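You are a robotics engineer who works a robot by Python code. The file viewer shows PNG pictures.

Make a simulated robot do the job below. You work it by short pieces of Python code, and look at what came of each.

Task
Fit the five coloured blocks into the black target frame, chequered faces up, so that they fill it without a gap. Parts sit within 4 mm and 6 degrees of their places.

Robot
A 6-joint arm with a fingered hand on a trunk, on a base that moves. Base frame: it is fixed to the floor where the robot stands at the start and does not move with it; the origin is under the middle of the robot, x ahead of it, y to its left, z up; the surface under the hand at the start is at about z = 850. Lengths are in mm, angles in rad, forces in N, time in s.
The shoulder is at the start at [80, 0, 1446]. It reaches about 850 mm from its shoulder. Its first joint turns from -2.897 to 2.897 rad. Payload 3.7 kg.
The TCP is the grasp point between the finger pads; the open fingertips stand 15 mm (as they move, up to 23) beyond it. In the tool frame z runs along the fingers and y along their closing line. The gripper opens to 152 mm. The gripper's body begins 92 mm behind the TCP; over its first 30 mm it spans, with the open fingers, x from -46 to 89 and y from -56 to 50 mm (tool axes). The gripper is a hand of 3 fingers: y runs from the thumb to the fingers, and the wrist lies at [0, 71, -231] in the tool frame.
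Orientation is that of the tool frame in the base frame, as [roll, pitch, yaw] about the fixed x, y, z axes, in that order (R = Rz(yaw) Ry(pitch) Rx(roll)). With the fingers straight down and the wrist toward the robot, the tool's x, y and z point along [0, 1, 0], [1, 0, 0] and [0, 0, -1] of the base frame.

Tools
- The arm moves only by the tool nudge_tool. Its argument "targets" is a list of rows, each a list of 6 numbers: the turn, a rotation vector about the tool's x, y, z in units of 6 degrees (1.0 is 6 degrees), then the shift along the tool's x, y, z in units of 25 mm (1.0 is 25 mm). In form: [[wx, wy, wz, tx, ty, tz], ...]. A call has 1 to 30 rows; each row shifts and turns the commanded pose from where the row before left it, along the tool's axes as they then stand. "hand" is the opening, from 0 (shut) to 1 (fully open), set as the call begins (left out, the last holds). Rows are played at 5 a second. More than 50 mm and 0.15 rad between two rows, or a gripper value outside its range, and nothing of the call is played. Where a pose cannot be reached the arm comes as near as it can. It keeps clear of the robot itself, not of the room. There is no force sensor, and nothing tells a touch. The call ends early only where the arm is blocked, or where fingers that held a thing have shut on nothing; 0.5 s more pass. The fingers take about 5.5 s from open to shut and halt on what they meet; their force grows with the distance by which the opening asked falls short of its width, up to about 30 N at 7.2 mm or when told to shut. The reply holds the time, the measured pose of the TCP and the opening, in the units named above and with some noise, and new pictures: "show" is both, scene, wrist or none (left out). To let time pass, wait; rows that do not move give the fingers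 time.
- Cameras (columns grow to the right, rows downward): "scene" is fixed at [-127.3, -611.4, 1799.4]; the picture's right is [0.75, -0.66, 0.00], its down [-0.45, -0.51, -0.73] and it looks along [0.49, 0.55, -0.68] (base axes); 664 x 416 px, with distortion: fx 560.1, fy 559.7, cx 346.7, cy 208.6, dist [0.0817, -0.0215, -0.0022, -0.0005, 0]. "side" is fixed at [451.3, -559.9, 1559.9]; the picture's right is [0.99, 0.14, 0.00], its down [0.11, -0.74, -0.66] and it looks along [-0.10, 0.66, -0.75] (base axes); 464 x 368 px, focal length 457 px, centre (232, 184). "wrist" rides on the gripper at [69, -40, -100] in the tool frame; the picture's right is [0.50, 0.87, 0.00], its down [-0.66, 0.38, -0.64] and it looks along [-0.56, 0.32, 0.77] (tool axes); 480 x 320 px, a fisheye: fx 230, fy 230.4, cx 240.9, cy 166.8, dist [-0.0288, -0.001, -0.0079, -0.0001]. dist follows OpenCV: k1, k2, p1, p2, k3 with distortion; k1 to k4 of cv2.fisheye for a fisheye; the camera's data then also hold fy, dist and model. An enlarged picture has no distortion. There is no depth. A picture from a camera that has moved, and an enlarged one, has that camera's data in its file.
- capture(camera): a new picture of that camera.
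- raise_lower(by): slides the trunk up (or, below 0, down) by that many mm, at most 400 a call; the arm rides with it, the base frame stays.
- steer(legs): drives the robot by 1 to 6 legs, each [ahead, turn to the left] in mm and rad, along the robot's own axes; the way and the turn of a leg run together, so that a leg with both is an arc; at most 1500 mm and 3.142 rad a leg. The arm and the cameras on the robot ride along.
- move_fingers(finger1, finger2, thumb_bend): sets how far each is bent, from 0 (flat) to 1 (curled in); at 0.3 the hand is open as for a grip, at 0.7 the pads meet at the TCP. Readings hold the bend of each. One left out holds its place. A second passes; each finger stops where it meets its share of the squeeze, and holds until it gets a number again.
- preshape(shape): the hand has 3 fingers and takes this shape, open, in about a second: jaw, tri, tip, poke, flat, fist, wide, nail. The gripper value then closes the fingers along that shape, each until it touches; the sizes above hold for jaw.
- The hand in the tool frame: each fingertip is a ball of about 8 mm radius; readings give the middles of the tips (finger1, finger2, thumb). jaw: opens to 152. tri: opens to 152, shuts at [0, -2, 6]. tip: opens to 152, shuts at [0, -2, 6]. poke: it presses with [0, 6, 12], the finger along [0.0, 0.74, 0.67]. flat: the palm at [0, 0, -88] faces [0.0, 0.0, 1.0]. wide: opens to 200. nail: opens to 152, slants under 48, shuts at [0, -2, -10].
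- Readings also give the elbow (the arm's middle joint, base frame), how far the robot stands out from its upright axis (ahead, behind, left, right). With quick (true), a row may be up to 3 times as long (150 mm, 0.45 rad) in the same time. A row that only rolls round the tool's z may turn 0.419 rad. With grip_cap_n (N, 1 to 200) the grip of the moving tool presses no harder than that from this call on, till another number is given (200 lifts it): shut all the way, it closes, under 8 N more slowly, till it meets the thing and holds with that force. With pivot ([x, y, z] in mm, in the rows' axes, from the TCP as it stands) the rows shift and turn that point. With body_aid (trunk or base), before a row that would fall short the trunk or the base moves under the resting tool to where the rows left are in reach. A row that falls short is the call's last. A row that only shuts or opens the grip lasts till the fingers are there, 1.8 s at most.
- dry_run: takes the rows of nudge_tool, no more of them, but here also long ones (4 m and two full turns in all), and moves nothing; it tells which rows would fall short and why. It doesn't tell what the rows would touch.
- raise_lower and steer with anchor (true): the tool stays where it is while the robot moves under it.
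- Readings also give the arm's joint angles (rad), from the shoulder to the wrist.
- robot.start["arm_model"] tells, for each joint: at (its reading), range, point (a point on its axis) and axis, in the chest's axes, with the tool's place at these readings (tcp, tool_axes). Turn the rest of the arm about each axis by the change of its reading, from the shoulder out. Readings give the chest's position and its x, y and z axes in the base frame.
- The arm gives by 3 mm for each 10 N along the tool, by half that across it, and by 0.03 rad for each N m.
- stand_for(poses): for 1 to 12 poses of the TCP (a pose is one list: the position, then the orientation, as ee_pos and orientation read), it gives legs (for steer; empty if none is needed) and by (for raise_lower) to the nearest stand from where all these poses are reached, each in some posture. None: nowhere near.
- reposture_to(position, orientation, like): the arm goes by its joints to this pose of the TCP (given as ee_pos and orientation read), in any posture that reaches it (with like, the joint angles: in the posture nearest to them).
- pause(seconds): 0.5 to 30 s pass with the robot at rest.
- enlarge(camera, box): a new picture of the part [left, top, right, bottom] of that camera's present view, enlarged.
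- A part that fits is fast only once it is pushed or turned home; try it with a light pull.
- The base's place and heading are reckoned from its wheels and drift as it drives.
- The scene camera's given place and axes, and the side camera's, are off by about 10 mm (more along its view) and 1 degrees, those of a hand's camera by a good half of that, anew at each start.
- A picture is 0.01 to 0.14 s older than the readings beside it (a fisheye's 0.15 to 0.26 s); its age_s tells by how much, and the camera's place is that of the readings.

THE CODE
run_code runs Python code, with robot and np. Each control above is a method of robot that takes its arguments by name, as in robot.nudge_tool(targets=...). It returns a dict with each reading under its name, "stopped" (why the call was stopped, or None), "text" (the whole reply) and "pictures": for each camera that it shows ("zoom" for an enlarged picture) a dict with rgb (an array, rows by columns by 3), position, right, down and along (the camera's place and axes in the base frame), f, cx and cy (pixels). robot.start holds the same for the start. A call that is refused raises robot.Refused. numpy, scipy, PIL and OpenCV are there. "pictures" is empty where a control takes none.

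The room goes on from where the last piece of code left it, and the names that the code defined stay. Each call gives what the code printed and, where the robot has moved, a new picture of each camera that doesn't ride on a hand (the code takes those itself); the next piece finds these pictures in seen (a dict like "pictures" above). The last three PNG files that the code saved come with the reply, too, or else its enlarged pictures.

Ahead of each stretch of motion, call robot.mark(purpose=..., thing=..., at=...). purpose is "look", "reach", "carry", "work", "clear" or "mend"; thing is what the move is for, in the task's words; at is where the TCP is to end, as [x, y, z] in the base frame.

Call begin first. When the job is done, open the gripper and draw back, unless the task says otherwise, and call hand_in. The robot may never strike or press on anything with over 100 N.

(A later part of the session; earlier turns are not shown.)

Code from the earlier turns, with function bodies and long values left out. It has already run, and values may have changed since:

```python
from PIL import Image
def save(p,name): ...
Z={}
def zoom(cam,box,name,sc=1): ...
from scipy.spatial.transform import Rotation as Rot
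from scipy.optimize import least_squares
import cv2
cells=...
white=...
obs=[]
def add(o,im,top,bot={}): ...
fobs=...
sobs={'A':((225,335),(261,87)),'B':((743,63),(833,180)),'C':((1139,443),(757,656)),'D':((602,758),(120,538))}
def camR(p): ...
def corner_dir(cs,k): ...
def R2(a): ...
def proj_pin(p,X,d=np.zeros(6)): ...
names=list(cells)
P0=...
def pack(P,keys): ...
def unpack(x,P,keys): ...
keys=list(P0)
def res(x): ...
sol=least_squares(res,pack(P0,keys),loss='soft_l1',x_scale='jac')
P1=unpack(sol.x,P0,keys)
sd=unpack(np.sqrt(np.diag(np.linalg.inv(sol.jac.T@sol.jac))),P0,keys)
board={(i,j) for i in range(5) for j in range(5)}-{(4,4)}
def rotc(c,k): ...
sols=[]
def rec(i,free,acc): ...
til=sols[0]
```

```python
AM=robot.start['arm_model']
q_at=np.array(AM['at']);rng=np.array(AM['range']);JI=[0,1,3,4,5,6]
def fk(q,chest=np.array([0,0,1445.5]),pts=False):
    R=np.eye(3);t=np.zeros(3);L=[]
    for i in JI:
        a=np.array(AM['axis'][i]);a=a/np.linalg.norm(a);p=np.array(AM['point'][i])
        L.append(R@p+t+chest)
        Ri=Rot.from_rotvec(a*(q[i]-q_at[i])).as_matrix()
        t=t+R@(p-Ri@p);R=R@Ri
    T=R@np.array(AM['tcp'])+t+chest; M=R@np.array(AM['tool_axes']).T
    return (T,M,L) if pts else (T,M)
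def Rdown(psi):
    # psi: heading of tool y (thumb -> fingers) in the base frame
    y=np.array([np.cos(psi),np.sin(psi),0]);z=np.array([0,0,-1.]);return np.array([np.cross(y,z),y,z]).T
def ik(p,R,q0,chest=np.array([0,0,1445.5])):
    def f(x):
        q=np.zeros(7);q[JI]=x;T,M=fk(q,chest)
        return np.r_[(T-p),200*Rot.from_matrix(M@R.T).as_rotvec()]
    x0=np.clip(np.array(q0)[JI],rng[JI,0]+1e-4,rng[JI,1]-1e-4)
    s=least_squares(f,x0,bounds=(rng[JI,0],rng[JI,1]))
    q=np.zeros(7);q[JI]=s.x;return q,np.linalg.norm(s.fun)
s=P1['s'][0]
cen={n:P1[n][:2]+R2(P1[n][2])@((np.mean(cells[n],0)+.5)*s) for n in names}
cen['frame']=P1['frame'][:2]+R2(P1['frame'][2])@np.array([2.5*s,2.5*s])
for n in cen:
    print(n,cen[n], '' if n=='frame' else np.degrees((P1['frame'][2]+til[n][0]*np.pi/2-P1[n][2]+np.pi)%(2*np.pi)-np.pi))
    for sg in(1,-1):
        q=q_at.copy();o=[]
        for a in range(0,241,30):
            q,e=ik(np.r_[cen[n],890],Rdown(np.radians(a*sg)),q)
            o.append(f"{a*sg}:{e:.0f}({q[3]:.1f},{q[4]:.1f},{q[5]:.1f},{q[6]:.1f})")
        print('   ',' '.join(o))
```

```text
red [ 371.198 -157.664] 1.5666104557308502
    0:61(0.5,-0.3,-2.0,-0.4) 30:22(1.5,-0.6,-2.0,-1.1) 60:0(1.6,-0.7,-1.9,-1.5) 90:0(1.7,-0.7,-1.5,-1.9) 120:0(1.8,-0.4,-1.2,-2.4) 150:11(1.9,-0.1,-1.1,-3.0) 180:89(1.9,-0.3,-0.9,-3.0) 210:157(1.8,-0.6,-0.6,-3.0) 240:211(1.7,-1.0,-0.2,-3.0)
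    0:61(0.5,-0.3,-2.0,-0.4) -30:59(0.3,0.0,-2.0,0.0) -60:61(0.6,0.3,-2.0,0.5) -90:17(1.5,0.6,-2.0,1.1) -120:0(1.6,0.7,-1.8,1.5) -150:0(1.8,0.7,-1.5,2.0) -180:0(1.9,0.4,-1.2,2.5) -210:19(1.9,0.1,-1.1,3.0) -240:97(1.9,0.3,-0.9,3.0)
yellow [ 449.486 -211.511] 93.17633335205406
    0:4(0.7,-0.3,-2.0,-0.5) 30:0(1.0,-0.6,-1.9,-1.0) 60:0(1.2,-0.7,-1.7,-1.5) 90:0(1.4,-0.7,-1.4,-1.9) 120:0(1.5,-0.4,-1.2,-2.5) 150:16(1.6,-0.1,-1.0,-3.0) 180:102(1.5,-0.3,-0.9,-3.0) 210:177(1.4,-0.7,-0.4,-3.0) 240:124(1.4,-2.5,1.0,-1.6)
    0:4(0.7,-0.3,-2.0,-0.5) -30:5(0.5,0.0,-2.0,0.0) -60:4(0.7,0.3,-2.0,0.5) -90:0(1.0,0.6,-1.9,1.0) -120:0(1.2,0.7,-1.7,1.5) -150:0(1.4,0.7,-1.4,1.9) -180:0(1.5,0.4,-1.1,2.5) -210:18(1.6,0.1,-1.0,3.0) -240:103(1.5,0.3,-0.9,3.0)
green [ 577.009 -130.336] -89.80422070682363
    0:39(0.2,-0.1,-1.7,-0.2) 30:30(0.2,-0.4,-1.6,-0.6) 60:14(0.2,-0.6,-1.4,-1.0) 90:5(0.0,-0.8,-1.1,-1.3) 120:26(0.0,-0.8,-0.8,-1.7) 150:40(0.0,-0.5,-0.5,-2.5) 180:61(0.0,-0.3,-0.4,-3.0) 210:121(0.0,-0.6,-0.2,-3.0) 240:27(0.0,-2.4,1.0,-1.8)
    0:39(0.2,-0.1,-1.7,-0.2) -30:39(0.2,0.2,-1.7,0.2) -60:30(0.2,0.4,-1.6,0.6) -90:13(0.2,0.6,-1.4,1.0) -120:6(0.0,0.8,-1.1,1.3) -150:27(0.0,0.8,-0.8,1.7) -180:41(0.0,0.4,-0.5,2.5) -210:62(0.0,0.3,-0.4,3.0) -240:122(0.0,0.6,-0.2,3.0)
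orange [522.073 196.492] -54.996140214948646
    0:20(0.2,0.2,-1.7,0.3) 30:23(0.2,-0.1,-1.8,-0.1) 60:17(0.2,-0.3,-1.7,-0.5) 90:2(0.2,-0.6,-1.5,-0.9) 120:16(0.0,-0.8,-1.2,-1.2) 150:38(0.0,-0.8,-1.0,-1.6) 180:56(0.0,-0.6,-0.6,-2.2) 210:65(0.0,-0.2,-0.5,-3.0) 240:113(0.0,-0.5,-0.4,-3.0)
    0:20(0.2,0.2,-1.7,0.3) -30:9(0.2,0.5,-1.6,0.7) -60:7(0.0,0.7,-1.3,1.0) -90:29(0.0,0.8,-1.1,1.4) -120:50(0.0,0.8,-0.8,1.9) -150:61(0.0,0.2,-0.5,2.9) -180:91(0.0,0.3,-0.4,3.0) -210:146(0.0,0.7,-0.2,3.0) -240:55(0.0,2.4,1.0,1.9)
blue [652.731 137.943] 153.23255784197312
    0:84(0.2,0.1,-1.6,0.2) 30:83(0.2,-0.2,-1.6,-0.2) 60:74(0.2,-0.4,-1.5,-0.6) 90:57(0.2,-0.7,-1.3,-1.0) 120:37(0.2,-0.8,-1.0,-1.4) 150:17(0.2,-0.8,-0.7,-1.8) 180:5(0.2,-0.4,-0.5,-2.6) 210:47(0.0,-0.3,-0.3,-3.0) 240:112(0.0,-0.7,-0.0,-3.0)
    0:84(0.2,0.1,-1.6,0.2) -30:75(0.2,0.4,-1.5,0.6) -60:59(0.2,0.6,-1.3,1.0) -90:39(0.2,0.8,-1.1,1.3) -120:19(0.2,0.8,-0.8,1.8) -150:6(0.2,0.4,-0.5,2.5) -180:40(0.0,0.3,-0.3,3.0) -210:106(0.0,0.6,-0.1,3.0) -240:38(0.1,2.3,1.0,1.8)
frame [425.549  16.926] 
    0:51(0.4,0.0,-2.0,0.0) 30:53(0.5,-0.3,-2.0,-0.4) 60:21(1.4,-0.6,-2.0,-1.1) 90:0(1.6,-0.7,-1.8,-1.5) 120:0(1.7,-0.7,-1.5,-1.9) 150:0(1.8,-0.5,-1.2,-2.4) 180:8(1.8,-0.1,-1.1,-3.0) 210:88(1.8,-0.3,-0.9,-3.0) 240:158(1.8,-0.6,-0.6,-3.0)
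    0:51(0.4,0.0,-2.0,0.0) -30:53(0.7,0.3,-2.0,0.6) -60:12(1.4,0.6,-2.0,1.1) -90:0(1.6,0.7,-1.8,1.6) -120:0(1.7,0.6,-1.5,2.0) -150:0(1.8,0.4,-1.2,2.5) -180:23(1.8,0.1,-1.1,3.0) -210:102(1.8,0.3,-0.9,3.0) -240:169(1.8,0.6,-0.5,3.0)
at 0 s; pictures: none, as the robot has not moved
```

```python
def ray(p,uv,d=np.zeros(6)):
    R=camR(p)@Rot.from_rotvec(d[3:]).as_matrix(); C=np.array(p['position'])+camR(p)@d[:3]
    K=np.array([[p['f'],0,p['cx']],[0,p.get('fy',p['f']),p['cy']],[0,0,1]])
    u=np.array(uv,float).reshape(-1,1,2)
    if p.get('model')=='fisheye': n=cv2.fisheye.undistortPoints(u,K,np.array(p['dist']))
    else: n=cv2.undistortPoints(u,K,np.array(p.get('dist',np.zeros(5))))
    n=np.c_[n.reshape(-1,2),np.ones(len(u))]
    return C,n@R.T
def onz(p,uv,z,d=np.zeros(6)):
    C,v=ray(p,uv,d);return C+v*((z-C[2])/v[:,2])[:,None]
S0=robot.start['pictures']
print('table',onz(S0['side'],[(232,109),(426,136),(443,366),(156,327)],850,P1['side']))
print('table',onz(S0['scene'],[(234,222),(543,284),(381,397)],850,P1['scene']))
print('leg/floor',onz(S0['scene'],[(283,400),(292,396),(445,415),(415,385),(185,352),(262,315)],0,P1['scene']))
def ika(p,R,chest):
    # analytic approximation, returns joints and margin to limits
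    w=p+R@np.array([0,70.7,-230.6])-(chest+[79.9,0,0.1])
    b=np.arctan2(w[1],w[0]);rr=np.hypot(w[0],w[1]);D=np.hypot(rr,w[2])
    l1=np.hypot(284.75,191.5);l2=np.hypot(244.1,100.7)
    if D>l1+l2-0.5: return None,-(D-l1-l2+.5)/100
    a1=np.arctan2(w[2],rr)-np.arccos((l1*l1+D*D-l2*l2)/(2*l1*D));e=np.pi-np.arccos((l1*l1+l2*l2-D*D)/(2*l1*l2))
    a10=np.arctan2(-191.5,284.75);e0=np.arctan2(-100.7,244.1)-a10
    q=q_at.copy();q[0]=-b;q[1]+=a1-a10;q[3]+=e-e0
    pit=np.arcsin(-.2554)+a1-a10+e-e0
    fa=np.array([np.cos(b)*np.cos(pit),np.sin(b)*np.cos(pit),np.sin(pit)]);lf=np.array([-np.sin(b),np.cos(b),0]);up=np.cross(fa,lf)
    la=R@np.array([0,-.6428,.766])
    q[5]=-np.arccos(fa@la);q[4]=np.arctan2(la@lf,-la@up)
    n=np.cross(fa,la);n/=np.linalg.norm(n);tx=R[:,0]
    q[6]=np.arctan2(np.cross(n,tx)@la,n@tx)
    m=min(np.min(q[JI]-rng[JI,0]),np.min(rng[JI,1]-q[JI]),(l1+l2-D)/100)
    return q,m
q,m=ika(np.array([425,17,890.]),Rdown(np.radians(120)),np.array([0,0,1445.5]));print(q,m,fk(q))
def f2l(n,c):
    k,dx,dy=til[n];return R2(-k*np.pi/2)@(np.array(c)-[dx,dy])
opts=[('blue',(1.76,3.5),0,12),('blue',(1.38,4.38),45,15),('yellow',(0.2,1.95),174,20),('green',(1.6,.24),-90,24),('green',(2.62,1.38),135,24),('green',(2.38,.62),-45,24),('red',(3.76,3.5),0,34),('orange',(4.76,1.5),0,45)]
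for bx in(0,50,80,110):
  print('base',bx)
  for n,c,h,zc in opts:
    pl=np.r_[P1['frame'][:2]+R2(P1['frame'][2])@(np.array(c)*s),854+zc+12];pk=np.r_[P1[n][:2]+R2(P1[n][2])@(f2l(n,c)*s),850+zc+12]
    for k in range(3):
        hp=np.radians(h+120*k)+P1['frame'][2];hk=hp-(P1['frame'][2]+til[n][0]*np.pi/2-P1[n][2])
        o=[]
        for p,hh in((pk,hk),(pl,hp)):
            ok=[dz for dz in range(-300,35,10) if all(ika(p+[0,0,u],Rdown(hh),np.array([bx,0,1445.5+dz]))[1]>0.02 for u in(0,50))]
            o.append((min(ok),max(ok)) if ok else None)
        wr=lambda a:round((np.degrees(a)+180)%360-180)
        if all(o): print('  ',n,h,'pick',wr(hk),o[0],'place',wr(hp),o[1])
zoom('scene',[400,250,664,416],'t1',2);zoom('side',[0,180,240,368],'t2',2);zoom('side',[300,0,464,368],'t3',2)
```

```text
table [[ 319.959  308.265  850.   ]
 [ 774.226  272.71   850.   ]
 [ 727.924 -260.644  850.   ]
 [ 276.495 -261.145  850.   ]]
table [[ 318.488  306.762  850.   ]
 [ 721.919 -295.63   850.   ]
 [ 271.948 -258.544  850.   ]]
leg/floor [[ 361.911  265.477    0.   ]
 [ 393.93   256.955    0.   ]
 [ 742.53  -134.089    0.   ]
 [ 745.663    7.331    0.   ]
 [ 204.143  655.091    0.   ]
 [ 509.946  606.894   -0.   ]]
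[-0.247  0.061  0.     1.694 -0.667 -1.539 -1.9  ] 0.4681409237590233 (array([424.963,  17.065, 890.006]), array([[-0.866, -0.5  ,  0.   ],
       [-0.5  ,  0.866, -0.   ],
       [-0.   , -0.   , -1.   ]]))
base 0
   blue 45 pick 127 (-300, -140) place -80 (-10, 30)
   yellow 174 pick 76 (-100, 30) place 169 (-130, 30)
   green -90 pick -125 (-240, -10) place 145 (-150, 30)
   green 135 pick -140 (-250, 30) place 130 (-140, 30)
   red 0 pick 114 (-140, 30) place 115 (-80, 30)
   red 0 pick -126 (-30, 30) place -125 (-140, 30)
   orange 0 pick 170 (-260, 30) place 115 (-110, 30)
   orange 0 pick -70 (-110, 30) place -125 (-120, 30)
base 50
   blue 45 pick 127 (-300, -40) place -80 (-10, 30)
   yellow 174 pick 76 (-90, 30) place 169 (-80, 30)
   green -90 pick -125 (-170, 30) place 145 (-120, 30)
   green 135 pick -140 (-190, 30) place 130 (-120, 30)
   green -45 pick -80 (-20, 0) place -170 (-150, 30)
   red 0 pick 114 (-130, 30) place 115 (-60, 30)
   red 0 pick -126 (0, 30) place -125 (-120, 30)
   orange 0 pick 170 (-200, 30) place 115 (-80, 30)
   orange 0 pick -70 (-80, 30) place -125 (-100, 30)
base 80
   blue 0 pick 82 (-70, -70) place -125 (-130, 30)
   blue 45 pick 127 (-240, 10) place -80 (0, 30)
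   yellow 174 pick 76 (-90, 30) place 169 (-60, 30)
   green -90 pick -125 (-140, 30) place 145 (-90, 30)
   green 135 pick -140 (-160, 30) place 130 (-110, 30)
   green -45 pick -80 (10, 30) place -170 (-100, 30)
   red 0 pick 114 (-130, 30) place 115 (-40, 30)
   red 0 pick -126 (20, 30) place -125 (-110, 30)
   orange 0 pick 170 (-180, 30) place 115 (-70, 30)
   orange 0 pick -70 (-60, 30) place -125 (-80, 30)
base 110
   blue 0 pick 82 (-30, -20) place -125 (-100, 30)
   blue 45 pick 127 (-200, 30) place -80 (0, 30)
   yellow 174 pick 76 (-90, 30) place 169 (-40, 30)
   green -90 pick -125 (-110, 30) place 145 (-60, 30)
   green 135 pick -140 (-140, 30) place 130 (-100, 30)
   red 0 pick 114 (-100, 30) place 115 (-30, 30)
   orange 0 pick 170 (-160, 30) place 115 (-60, 30)
   orange 0 pick -70 (-50, 30) place -125 (-70, 30)
t1 (415, 664, 3) 1409.7 -125.2 -102.9
t2 (368, 464, 3) 883.8 448.5 12.3
t3 (368, 464, 3) 457.1 232.0 184.0
at 0 s; pictures: t1.png, t2.png, t3.png
```

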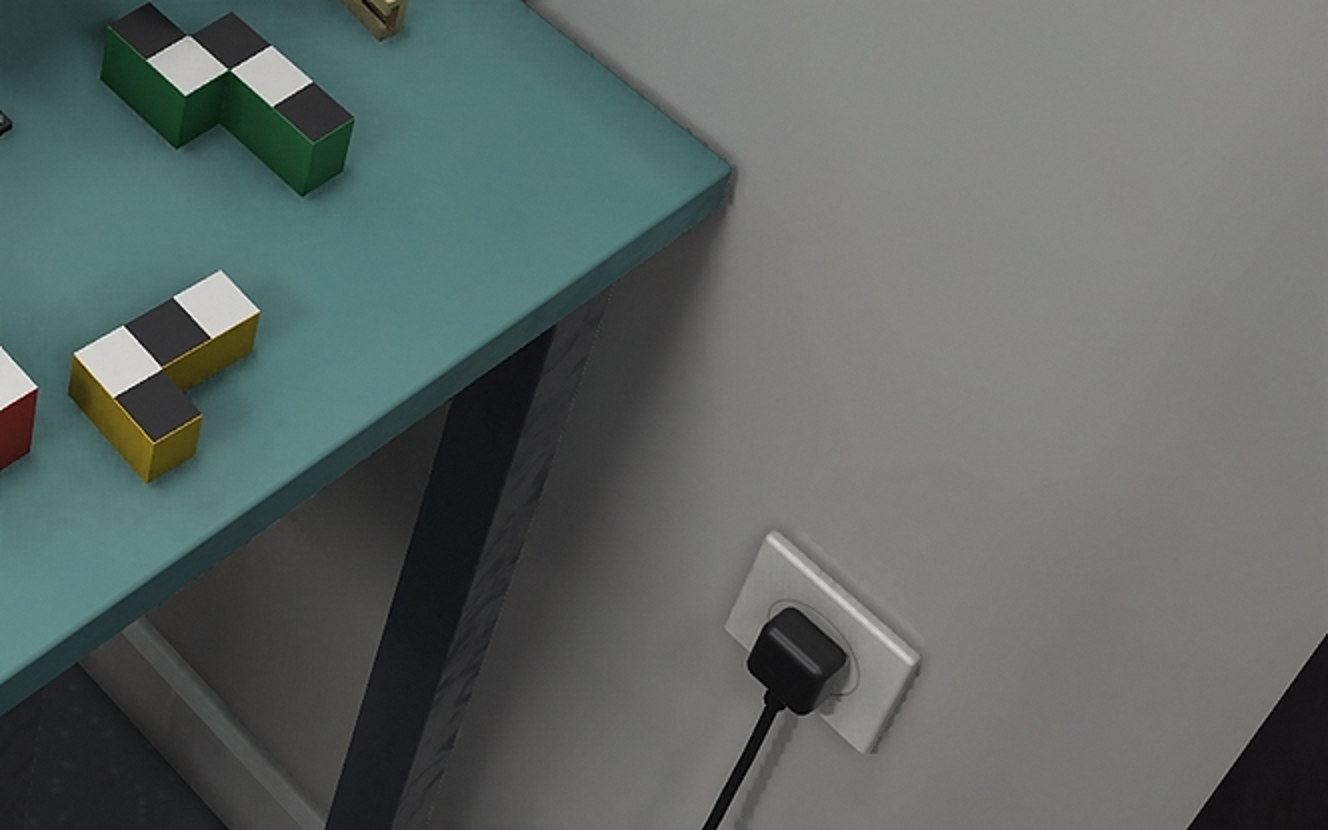

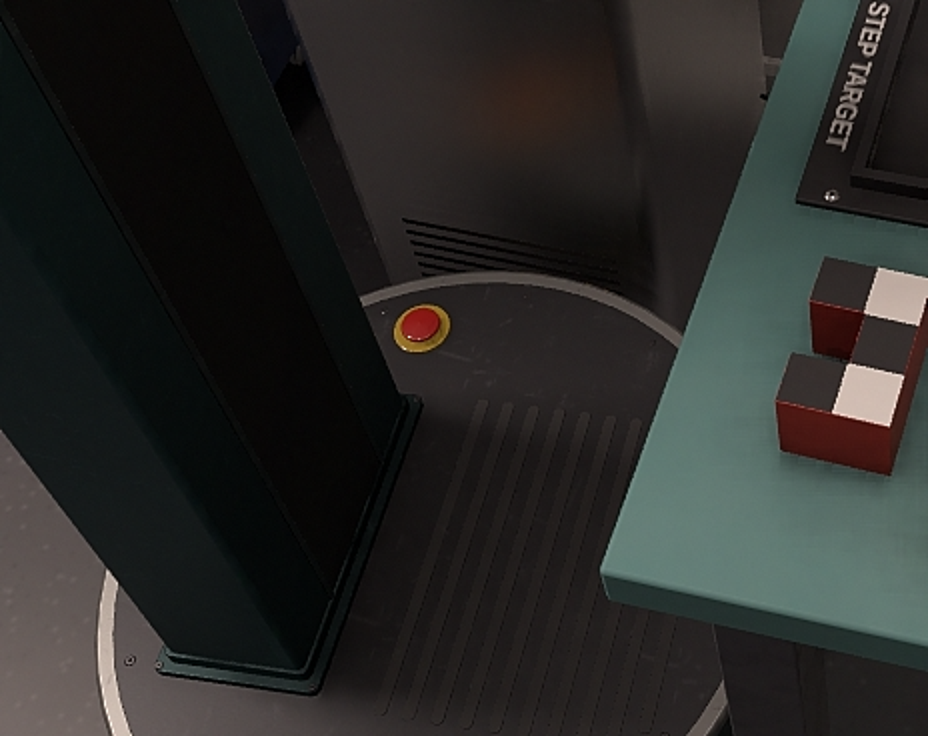

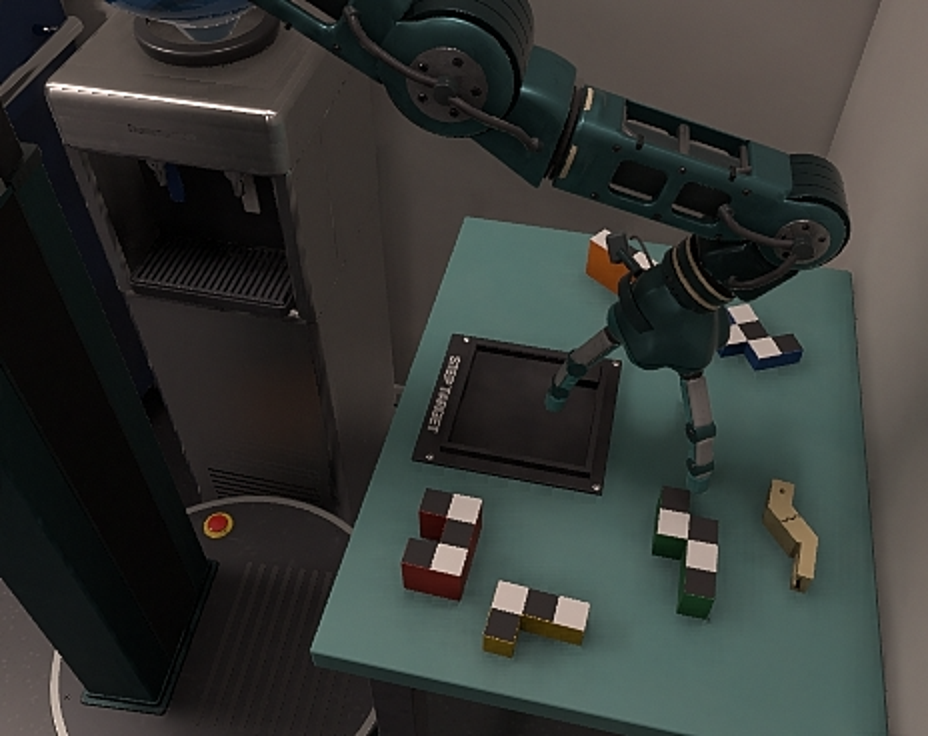

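```python
ring=np.array([(362,297),(420,277),(500,270),(580,280),(640,305),(680,333),(107,570),(97,640),(104,710),(705,734),(725,708)])/2
for z in(150,200,250,300,350):
    X=onz(Z['t2'],ring,z,P1['side'])[:,:2]
    f=least_squares(lambda c:np.linalg.norm(X-c[:2],axis=1)-c[2],[0,0,270]);print(z,f.x,np.abs(f.fun).max())
def zoomg(cam,box,name,sc=2,g=.5):
    p=robot.enlarge(camera=cam,box=box)['pictures']['zoom'];Z[name]=p
    im=Image.fromarray((255*(np.asarray(p['rgb'])/255.)**g).astype(np.uint8))
    im.resize((im.width*sc,im.height*sc),Image.BICUBIC).save(name+'.png');return p
zoomg('scene',[200,250,465,416],'t1');zoomg('side',[140,290,240,368],'t3');
```

```text
150 [-32.761  42.79  280.881] 2.4490138674394757
200 [-15.72   21.304 270.913] 2.3621099248249493
250 [  1.321  -0.182 260.946] 2.2752046436663136
300 [ 18.361 -21.668 250.979] 2.188301729121946
350 [ 35.402 -43.154 241.012] 2.1013976976691424
at 0 s; pictures: t1.png, t3.png
```

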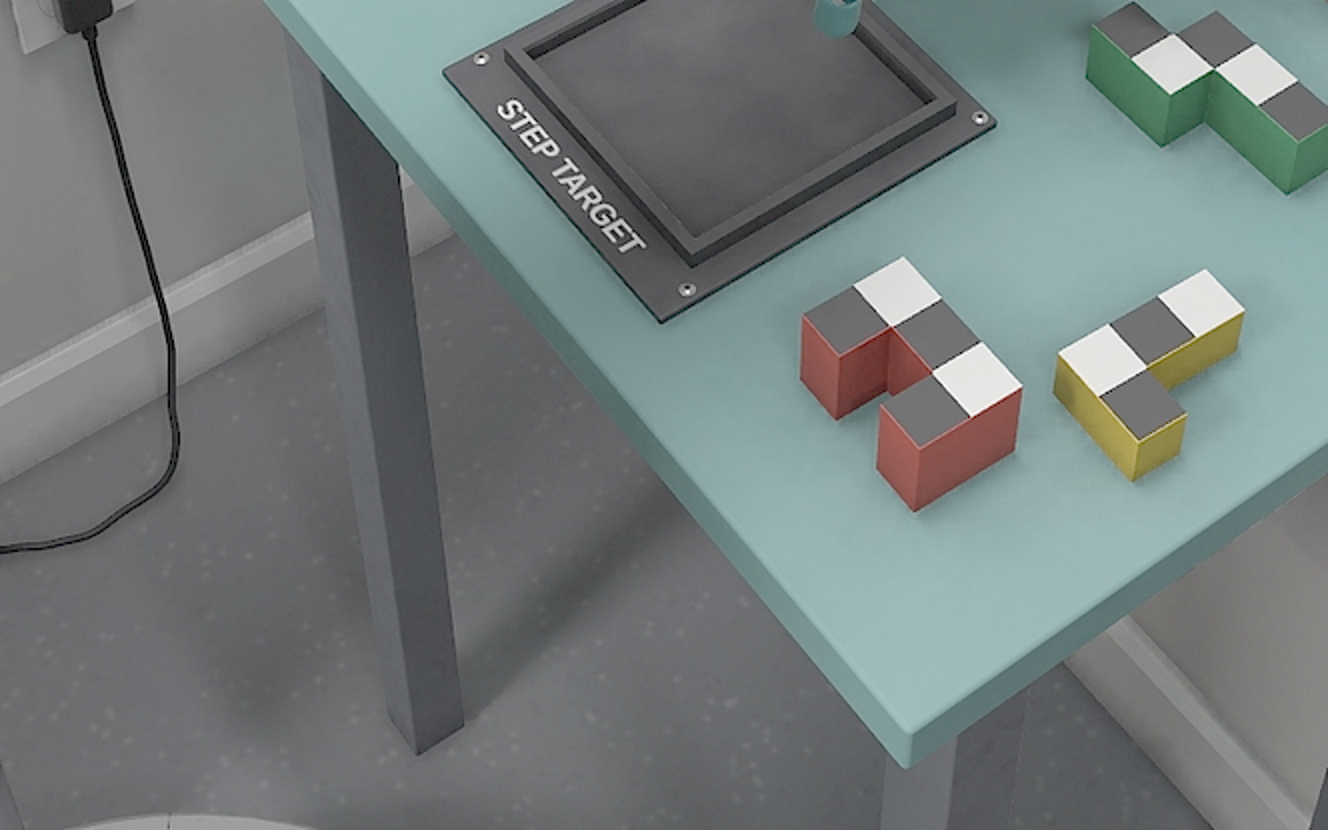

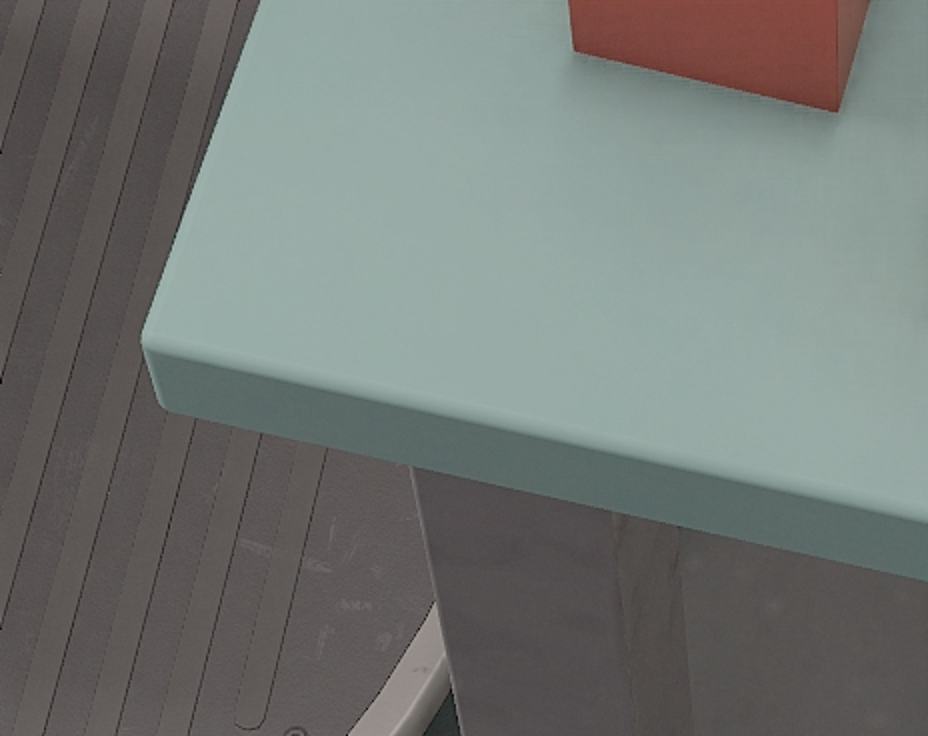

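```python
def tri(L,P):
    A=np.zeros((3,3));b=np.zeros(3);rs=[]
    for im,uv in L:
        C,v=ray(Z[im],np.array(uv)/2,P[im.split('_')[1]]);v=v[0]/np.linalg.norm(v[0]);M=np.eye(3)-np.outer(v,v);A+=M;b+=M@C;rs.append((M,C))
    X=np.linalg.solve(A,b);return X,max(np.linalg.norm(M@(X-C)) for M,C in rs)
def pose(r): return np.array(r['ee_pos'],float),Rot.from_euler('xyz',r['orientation']).as_matrix()
rs=[robot.capture(camera='wrist') for i in range(12)]
print(rs[0].keys())
for r in rs[:5]: print(r.get('ee_pos'),r.get('orientation'),r.get('fingertips'),r['pictures']['wrist']['position'],r.get('time_s'))
T,M=pose(robot.start)
for nm,L in dict(tp=[('h_scene',(371,459)),('h1_side',(318,427))],td=[('h_scene',(313,620)),('h1_side',(217,566))],fp=[('h_scene',(974,377)),('h2_side',(402,346))],fd=[('h_scene',(1016,518)),('h2_side',(408,554))],
   tt=[('h_scene',(262,695)),('h1_side',(187,617))],ft=[('h_scene',(1034,582)),('h2_side',(446,652))]).items():
    X,e=tri(L,P1);print(nm,X,(X-T)@M,e)
W0=np.mean([r['pictures']['wrist']['rgb'] for r in rs],0)
Image.fromarray((255*(W0/255)**.7).astype(np.uint8)).resize((1440,960),Image.BICUBIC).save('a.png')
```

```text
dict_keys(['stopped', 'text', 'taken', 'pictures'])
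None None None [ 497.6   46.7 1023. ] None
None None None [ 497.6   46.7 1023. ] None
None None None [ 497.6   46.7 1023. ] None
None None None [ 497.6   46.7 1023. ] None
None None None [ 497.6   46.7 1023. ] None
tp [467.146 -31.479 970.727] [ -7.565 -70.58  -47.639] 0.05276999438791009
td [455.147 -31.117 937.546] [ -7.201 -82.631 -14.478] 0.017690009123011392
fp [562.619 -86.879 970.942] [-62.984  24.882 -47.702] 0.04704924109203822
fd [569.316 -95.841 937.138] [-71.947  31.523 -13.888] 0.21376752563834694
tt [451.544 -22.379 913.933] [  1.539 -86.27    9.129] 0.5205636635497715
ft [578.747 -94.915 913.548] [-71.023  40.918   9.718] 0.11630596518547313
at 0 s; pictures: a.png
```

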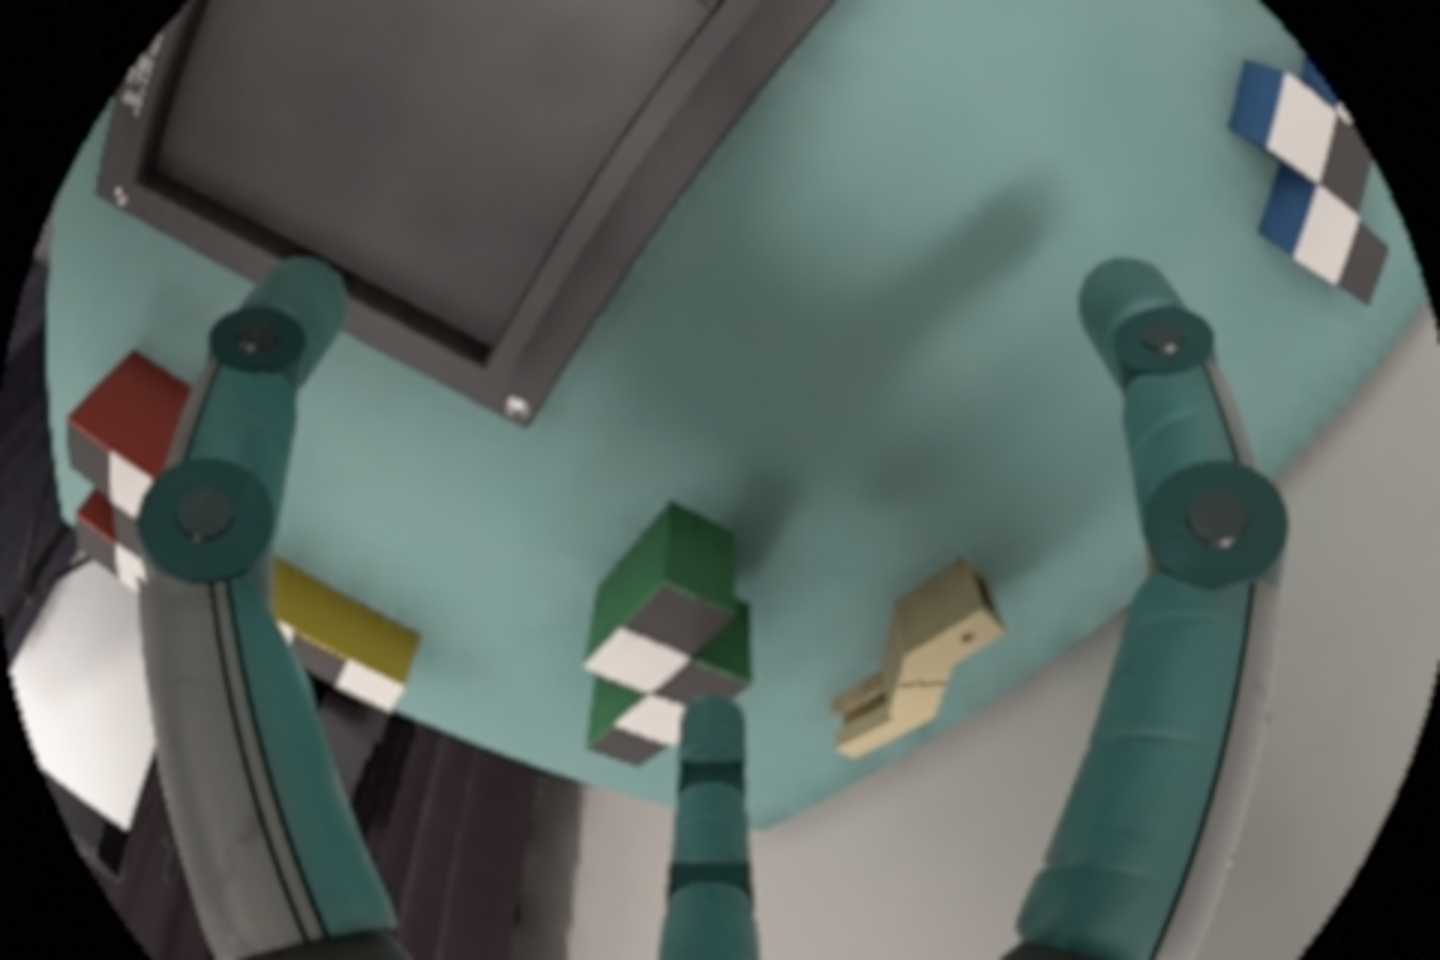

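```python
from scipy.ndimage import map_coordinates, gaussian_filter
import copy
def piece_edges(n,s,g,h):
    cs=cells[n];E=[];V=lambda k,z:np.r_[np.array(k)*s+corner_dir(cs,k)*g,z]
    vs=set()
    for (i,j) in cs:
        for a,b,nb in(((i,j),(i+1,j),(i,j-1)),((i+1,j),(i+1,j+1),(i+1,j)),((i+1,j+1),(i,j+1),(i,j+1)),((i,j+1),(i,j),(i-1,j))):
            if nb in cs:
                if nb>(i,j): E.append((np.r_[np.array(a)*s,h],np.r_[np.array(b)*s,h]))
            else:
                E.append((V(a,h),V(b,h)));E.append((V(a,0),V(b,0)));vs|={a,b}
    for k in sorted(vs):
        if sum((k[0]-a,k[1]-b) in cs for a in(0,1) for b in(0,1))==1: E.append((V(k,0),V(k,h)))
    return np.array(E)
def frame_edges(s,fp):
    m,o,t,h=fp[:4];m2=fp[4];L=5*s
    I=[(-m,-m),(L+m,-m),(L+m,4*s+m2),(4*s+m2,4*s+m2),(4*s+m2,L+m),(-m,L+m)];O=[(-o,-o),(L+o,-o),(L+o,L+o),(-o,L+o)]
    E=[]
    for Q in(I,O):
        for a,b in zip(Q,Q[1:]+Q[:1]):
            for z in(0,h): E.append((np.r_[a,z],np.r_[b,z]))
    return np.array(E)
def boxes_of(n,P):
    s=P['s'][0]
    if n=='frame':
        m,o,t,h=P['fp'][:4];L=5*s
        return [((-o,-o,0),(L+o,-m,h)),((-o,L+m,0),(L+o,L+o,h)),((-o,-o,0),(-m,L+o,h)),((L+m,-o,0),(L+o,L+o,h)),((4*s+m,4*s+m,0),(L+o,L+o,h))]
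    g=P['g'][0];cs=cells[n];B=[]
    for i,j in cs:
        B.append(((i*s+g,j*s+g,0),((i+1+((i+1,j) in cs))*s-g,(j+1)*s-g,P[n][3])))
        if (i,j+1) in cs: B.append(((i*s+g,j*s+g,0),((i+1)*s-g,(j+2)*s-g,P[n][3])))
    return B
def Rz(a): return Rot.from_rotvec([0,0,a]).as_matrix()
def flat_pose(n,P):
    q=P[n];return np.r_[q[:2],P['zt'][0]+(P['fp'][2] if n=='frame' else 0)],Rz(q[2])
def edges_of(n,P): return frame_edges(P['s'][0],P['fp']) if n=='frame' else piece_edges(n,P['s'][0],P['g'][0],P[n][3])
def hidden(X,C,poses,P,caps=[]):
    H=np.zeros(len(X),bool)
    for n,(t,R) in poses.items():
        x=(X-t)@R;d=(C-t)@R-x
        for lo,hi in boxes_of(n,P):
            a=(np.array(lo)+.1-x)/d;b=(np.array(hi)-.1-x)/d
            t0=np.minimum(a,b).max(1);t1=np.maximum(a,b).min(1)
            H|=(t1>np.maximum(t0,0))
    v=C-X;v/=np.linalg.norm(v,axis=1)[:,None]
    for c,r in caps:
        u=c-X;al=np.maximum((u*v).sum(1),0);H|=np.linalg.norm(u-v*al[:,None],axis=1)<r
    return H
def camname(p): return 'scene' if p['position'][0]<200 else 'side'
def match(n,p,poses,P,caps=[],rad=3,step=2.,thr=2.):
    d=P[camname(p)];C=np.array(p['position'])+camR(p)@d[:3]
    E=edges_of(n,P);t,R=poses[n];ei=[];al=[]
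    for k,(a,b) in enumerate(E):
        L=np.linalg.norm(b-a);u=np.arange(3,L-2.9,step)/L;ei+=[k]*len(u);al+=list(u)
    ei=np.array(ei);al=np.array(al)[:,None]
    X=(E[ei,0]*(1-al)+E[ei,1]*al)@R.T+t;D=(E[ei,1]-E[ei,0])@R.T
    uv=proj_pin(p,X,d);tg=proj_pin(p,X+D*.01,d)-uv;tg/=np.linalg.norm(tg,axis=1)[:,None];nr=np.c_[-tg[:,1],tg[:,0]]
    h,w=p['rgb'].shape[:2]
    ok=~hidden(X,C,poses,P,caps)&(uv[:,0]>rad+3)&(uv[:,0]<w-rad-3)&(uv[:,1]>rad+3)&(uv[:,1]<h-rad-3)
    if ok.sum()==0: return None
    ei,al,uv,tg,nr=ei[ok],al[ok],uv[ok],tg[ok],nr[ok]
    im=gaussian_filter(np.asarray(p['rgb'],float),(.6,.6,0))
    o=np.arange(-rad-.5,rad+.51,.25)
    Q=uv[:,None,None,:]+nr[:,None,None,:]*o[None,:,None,None]+tg[:,None,None,:]*np.arange(-2,3)[None,None,:,None]-.5
    V=np.stack([map_coordinates(im[...,c],[Q[...,1],Q[...,0]],order=3,mode='nearest').mean(2) for c in range(3)],-1)
    G=np.linalg.norm(V[:,4:]-V[:,:-4],axis=2);o=o[2:-2]
    k=G.argmax(1);gm=G.max(1);ok=(k>0)&(k<len(o)-1)&(gm>thr);k=np.clip(k,1,len(o)-2);i=np.arange(len(k))
    off=o[k]+.25*.5*(G[i,k-1]-G[i,k+1])/(G[i,k-1]-2*G[i,k]+G[i,k+1]-1e-9)
    if ok.sum()==0: return None
    return dict(n=n,p=p,ei=ei[ok],al=al[ok],uv=(uv+nr*off[:,None])[ok],nr=nr[ok],w=np.clip(gm/10,.2,1)[ok])
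def mres(m,pose_,P):
    E=edges_of(m['n'],P);t,R=pose_
    X=(E[m['ei'],0]*(1-m['al'])+E[m['ei'],1]*m['al'])@R.T+t
    return ((proj_pin(m['p'],X,P[camname(m['p'])])-m['uv'])*m['nr']).sum(1)*m['w']
def proj_full(cam,X,P):
    p=S0[cam];d=P[cam];R=camR(p)@Rot.from_rotvec(d[3:]).as_matrix(); C=np.array(p['position'])+camR(p)@d[:3]
    K=np.array([[p['f'],0,p['cx']],[0,p.get('fy',p['f']),p['cy']],[0,0,1]])
    return cv2.projectPoints((np.atleast_2d(X)-C)@R,np.zeros(3),np.zeros(3),K,np.array(p.get('dist',np.zeros(5))))[0].reshape(-1,2)
def shot(cam,X,P,N=3,mg=6):
    uv=proj_full(cam,X,P);lo=uv.min(0)-mg;hi=uv.max(0)+mg;c=(lo+hi)/2
    h,w=S0[cam]['rgb'].shape[:2];k=max((hi-lo)[0]/w,(hi-lo)[1]/h,1/6);hw=np.array([w,h])*k/2
    c=np.clip(c,hw,np.array([w,h])-hw)
    box=[int(round(v)) for v in(*(c-hw),*(c+hw))]
    ps=[robot.enlarge(camera=cam,box=box)['pictures']['zoom'] for _ in range(N)]
    p=dict(ps[0]);p['rgb']=np.mean([q['rgb'] for q in ps],0);return p
def wpts(n,pose_,P): return edges_of(n,P).reshape(-1,3)@pose_[1].T+pose_[0]
def overlay(p,name,poses,P,ms=[],caps=[],sc=2,g=.7,pts=None,only=None):
    im=cv2.resize((255*(np.clip(p['rgb'],0,255)/255.)**g).astype(np.uint8),None,fx=sc,fy=sc,interpolation=cv2.INTER_CUBIC)
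    d=P[camname(p)];C=np.array(p['position'])+camR(p)@d[:3]
    for n,(t,R) in poses.items():
        if only is not None and n not in only: continue
        X=np.concatenate([np.linspace(a,b,int(np.linalg.norm(b-a)/2)+2) for a,b in edges_of(n,P)])@R.T+t
        for u in proj_pin(p,X[~hidden(X,C,poses,P,caps)],d): cv2.circle(im,(int(u[0]*sc),int(u[1]*sc)),1,(255,0,255),-1)
    for m in ms:
        if m['p'] is p:
            for u in m['uv']: cv2.circle(im,(int(u[0]*sc),int(u[1]*sc)),1,(0,255,0),-1)
    if pts is not None:
        for X,r in pts:
            u=proj_pin(p,X,d)[0];cv2.circle(im,(int(u[0]*sc),int(u[1]*sc)),max(1,int(round(r*sc*p['f']/((X-C)@camR(p)[:,2])))),(255,255,0),1)
    if name: Image.fromarray(im).save(name)
    return im
P2={k:np.array(v,float) for k,v in P1.items()};P2['fp']=np.r_[P2['fp'],1.2]
objs=names+['frame']
poses={n:flat_pose(n,P2) for n in objs}
IM={n:[shot(c,wpts(n,poses[n],P2),P2) for c in('scene','side')] for n in objs}
def hand_caps(T,M,tips):
    L=[]
    for tp in tips:
        tp=np.array(tp);r=np.hypot(*tp[:2]);u=np.r_[tp[:2]/r,0];f=(84-r)/76
        J=[tp,u*(81-f*62)+[0,0,tp[2]-22],u*(69-f*38)+[0,0,tp[2]-56],u*33+[0,0,-100]]
        for a,b in zip(J,J[1:]):
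            for x in np.linspace(a,b,7): L.append((T+M@x,12.5))
    L+=[(T+M@np.array(x),r) for x,r in(((0,0,-115),55),((0,20,-165),45),((0,45,-200),45),((0,71,-231),50),((69,-40,-105),20),((45,-26,-112),12))]
    return L
caps0=hand_caps(T+[-1.2,2.3,-3],M,robot.start['fingertips'])
keys2=['scene','side','zt','s','g']+objs+['fp']
for it in range(2):
    poses={n:flat_pose(n,P2) for n in objs}
    MS=[m for n in objs for p in IM[n] for m in [match(n,p,poses,P2,caps0,rad=3-it,step=3)] if m]
    def res2(x):
        P=unpack(x,P2,keys2)
        return np.concatenate([mres(m,flat_pose(m['n'],P),P)/.4 for m in MS]+[(P[c]-P1[c])/np.array([3,3,5,.005,.005,.005]) for c in('scene','side')]+[(P['zt']-850)/1])
    sol=least_squares(res2,pack(P2,keys2),loss='cauchy',x_scale='jac',max_nfev=20);P2=unpack(sol.x,P2,keys2)
for k in keys2: print(k,P2[k])
print(len(sol.fun),np.median(np.abs(sol.fun))*.4)
poses={n:flat_pose(n,P2) for n in objs}
overlay(IM['frame'][0],'a.png',poses,P2,MS,caps0);overlay(IM['frame'][1],'b.png',poses,P2,MS,caps0,sc=3);overlay(IM['red'][1],'c.png',poses,P2,MS,caps0,sc=3);
```

```text
scene [ 1.727 -7.661  2.45  -0.    -0.002 -0.009]
side [-5.209  2.208 -0.191  0.004  0.001  0.004]
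zt [849.944]
s [25.766]
g [0.588]
red [ 339.087 -192.741   -0.108   43.621]
yellow [ 413.229 -238.825   -0.138   27.854]
green [ 544.268 -181.664   -0.084   35.836]
orange [455.314 208.925  -0.694  51.667]
blue [629.626  92.489   0.384  19.91 ]
frame [356.201 -41.459  -0.082]
fp [1.493 7.375 4.808 9.892 0.371]
2443 0.10973678745300042
at 0 s; pictures: a.png, b.png, c.png
```

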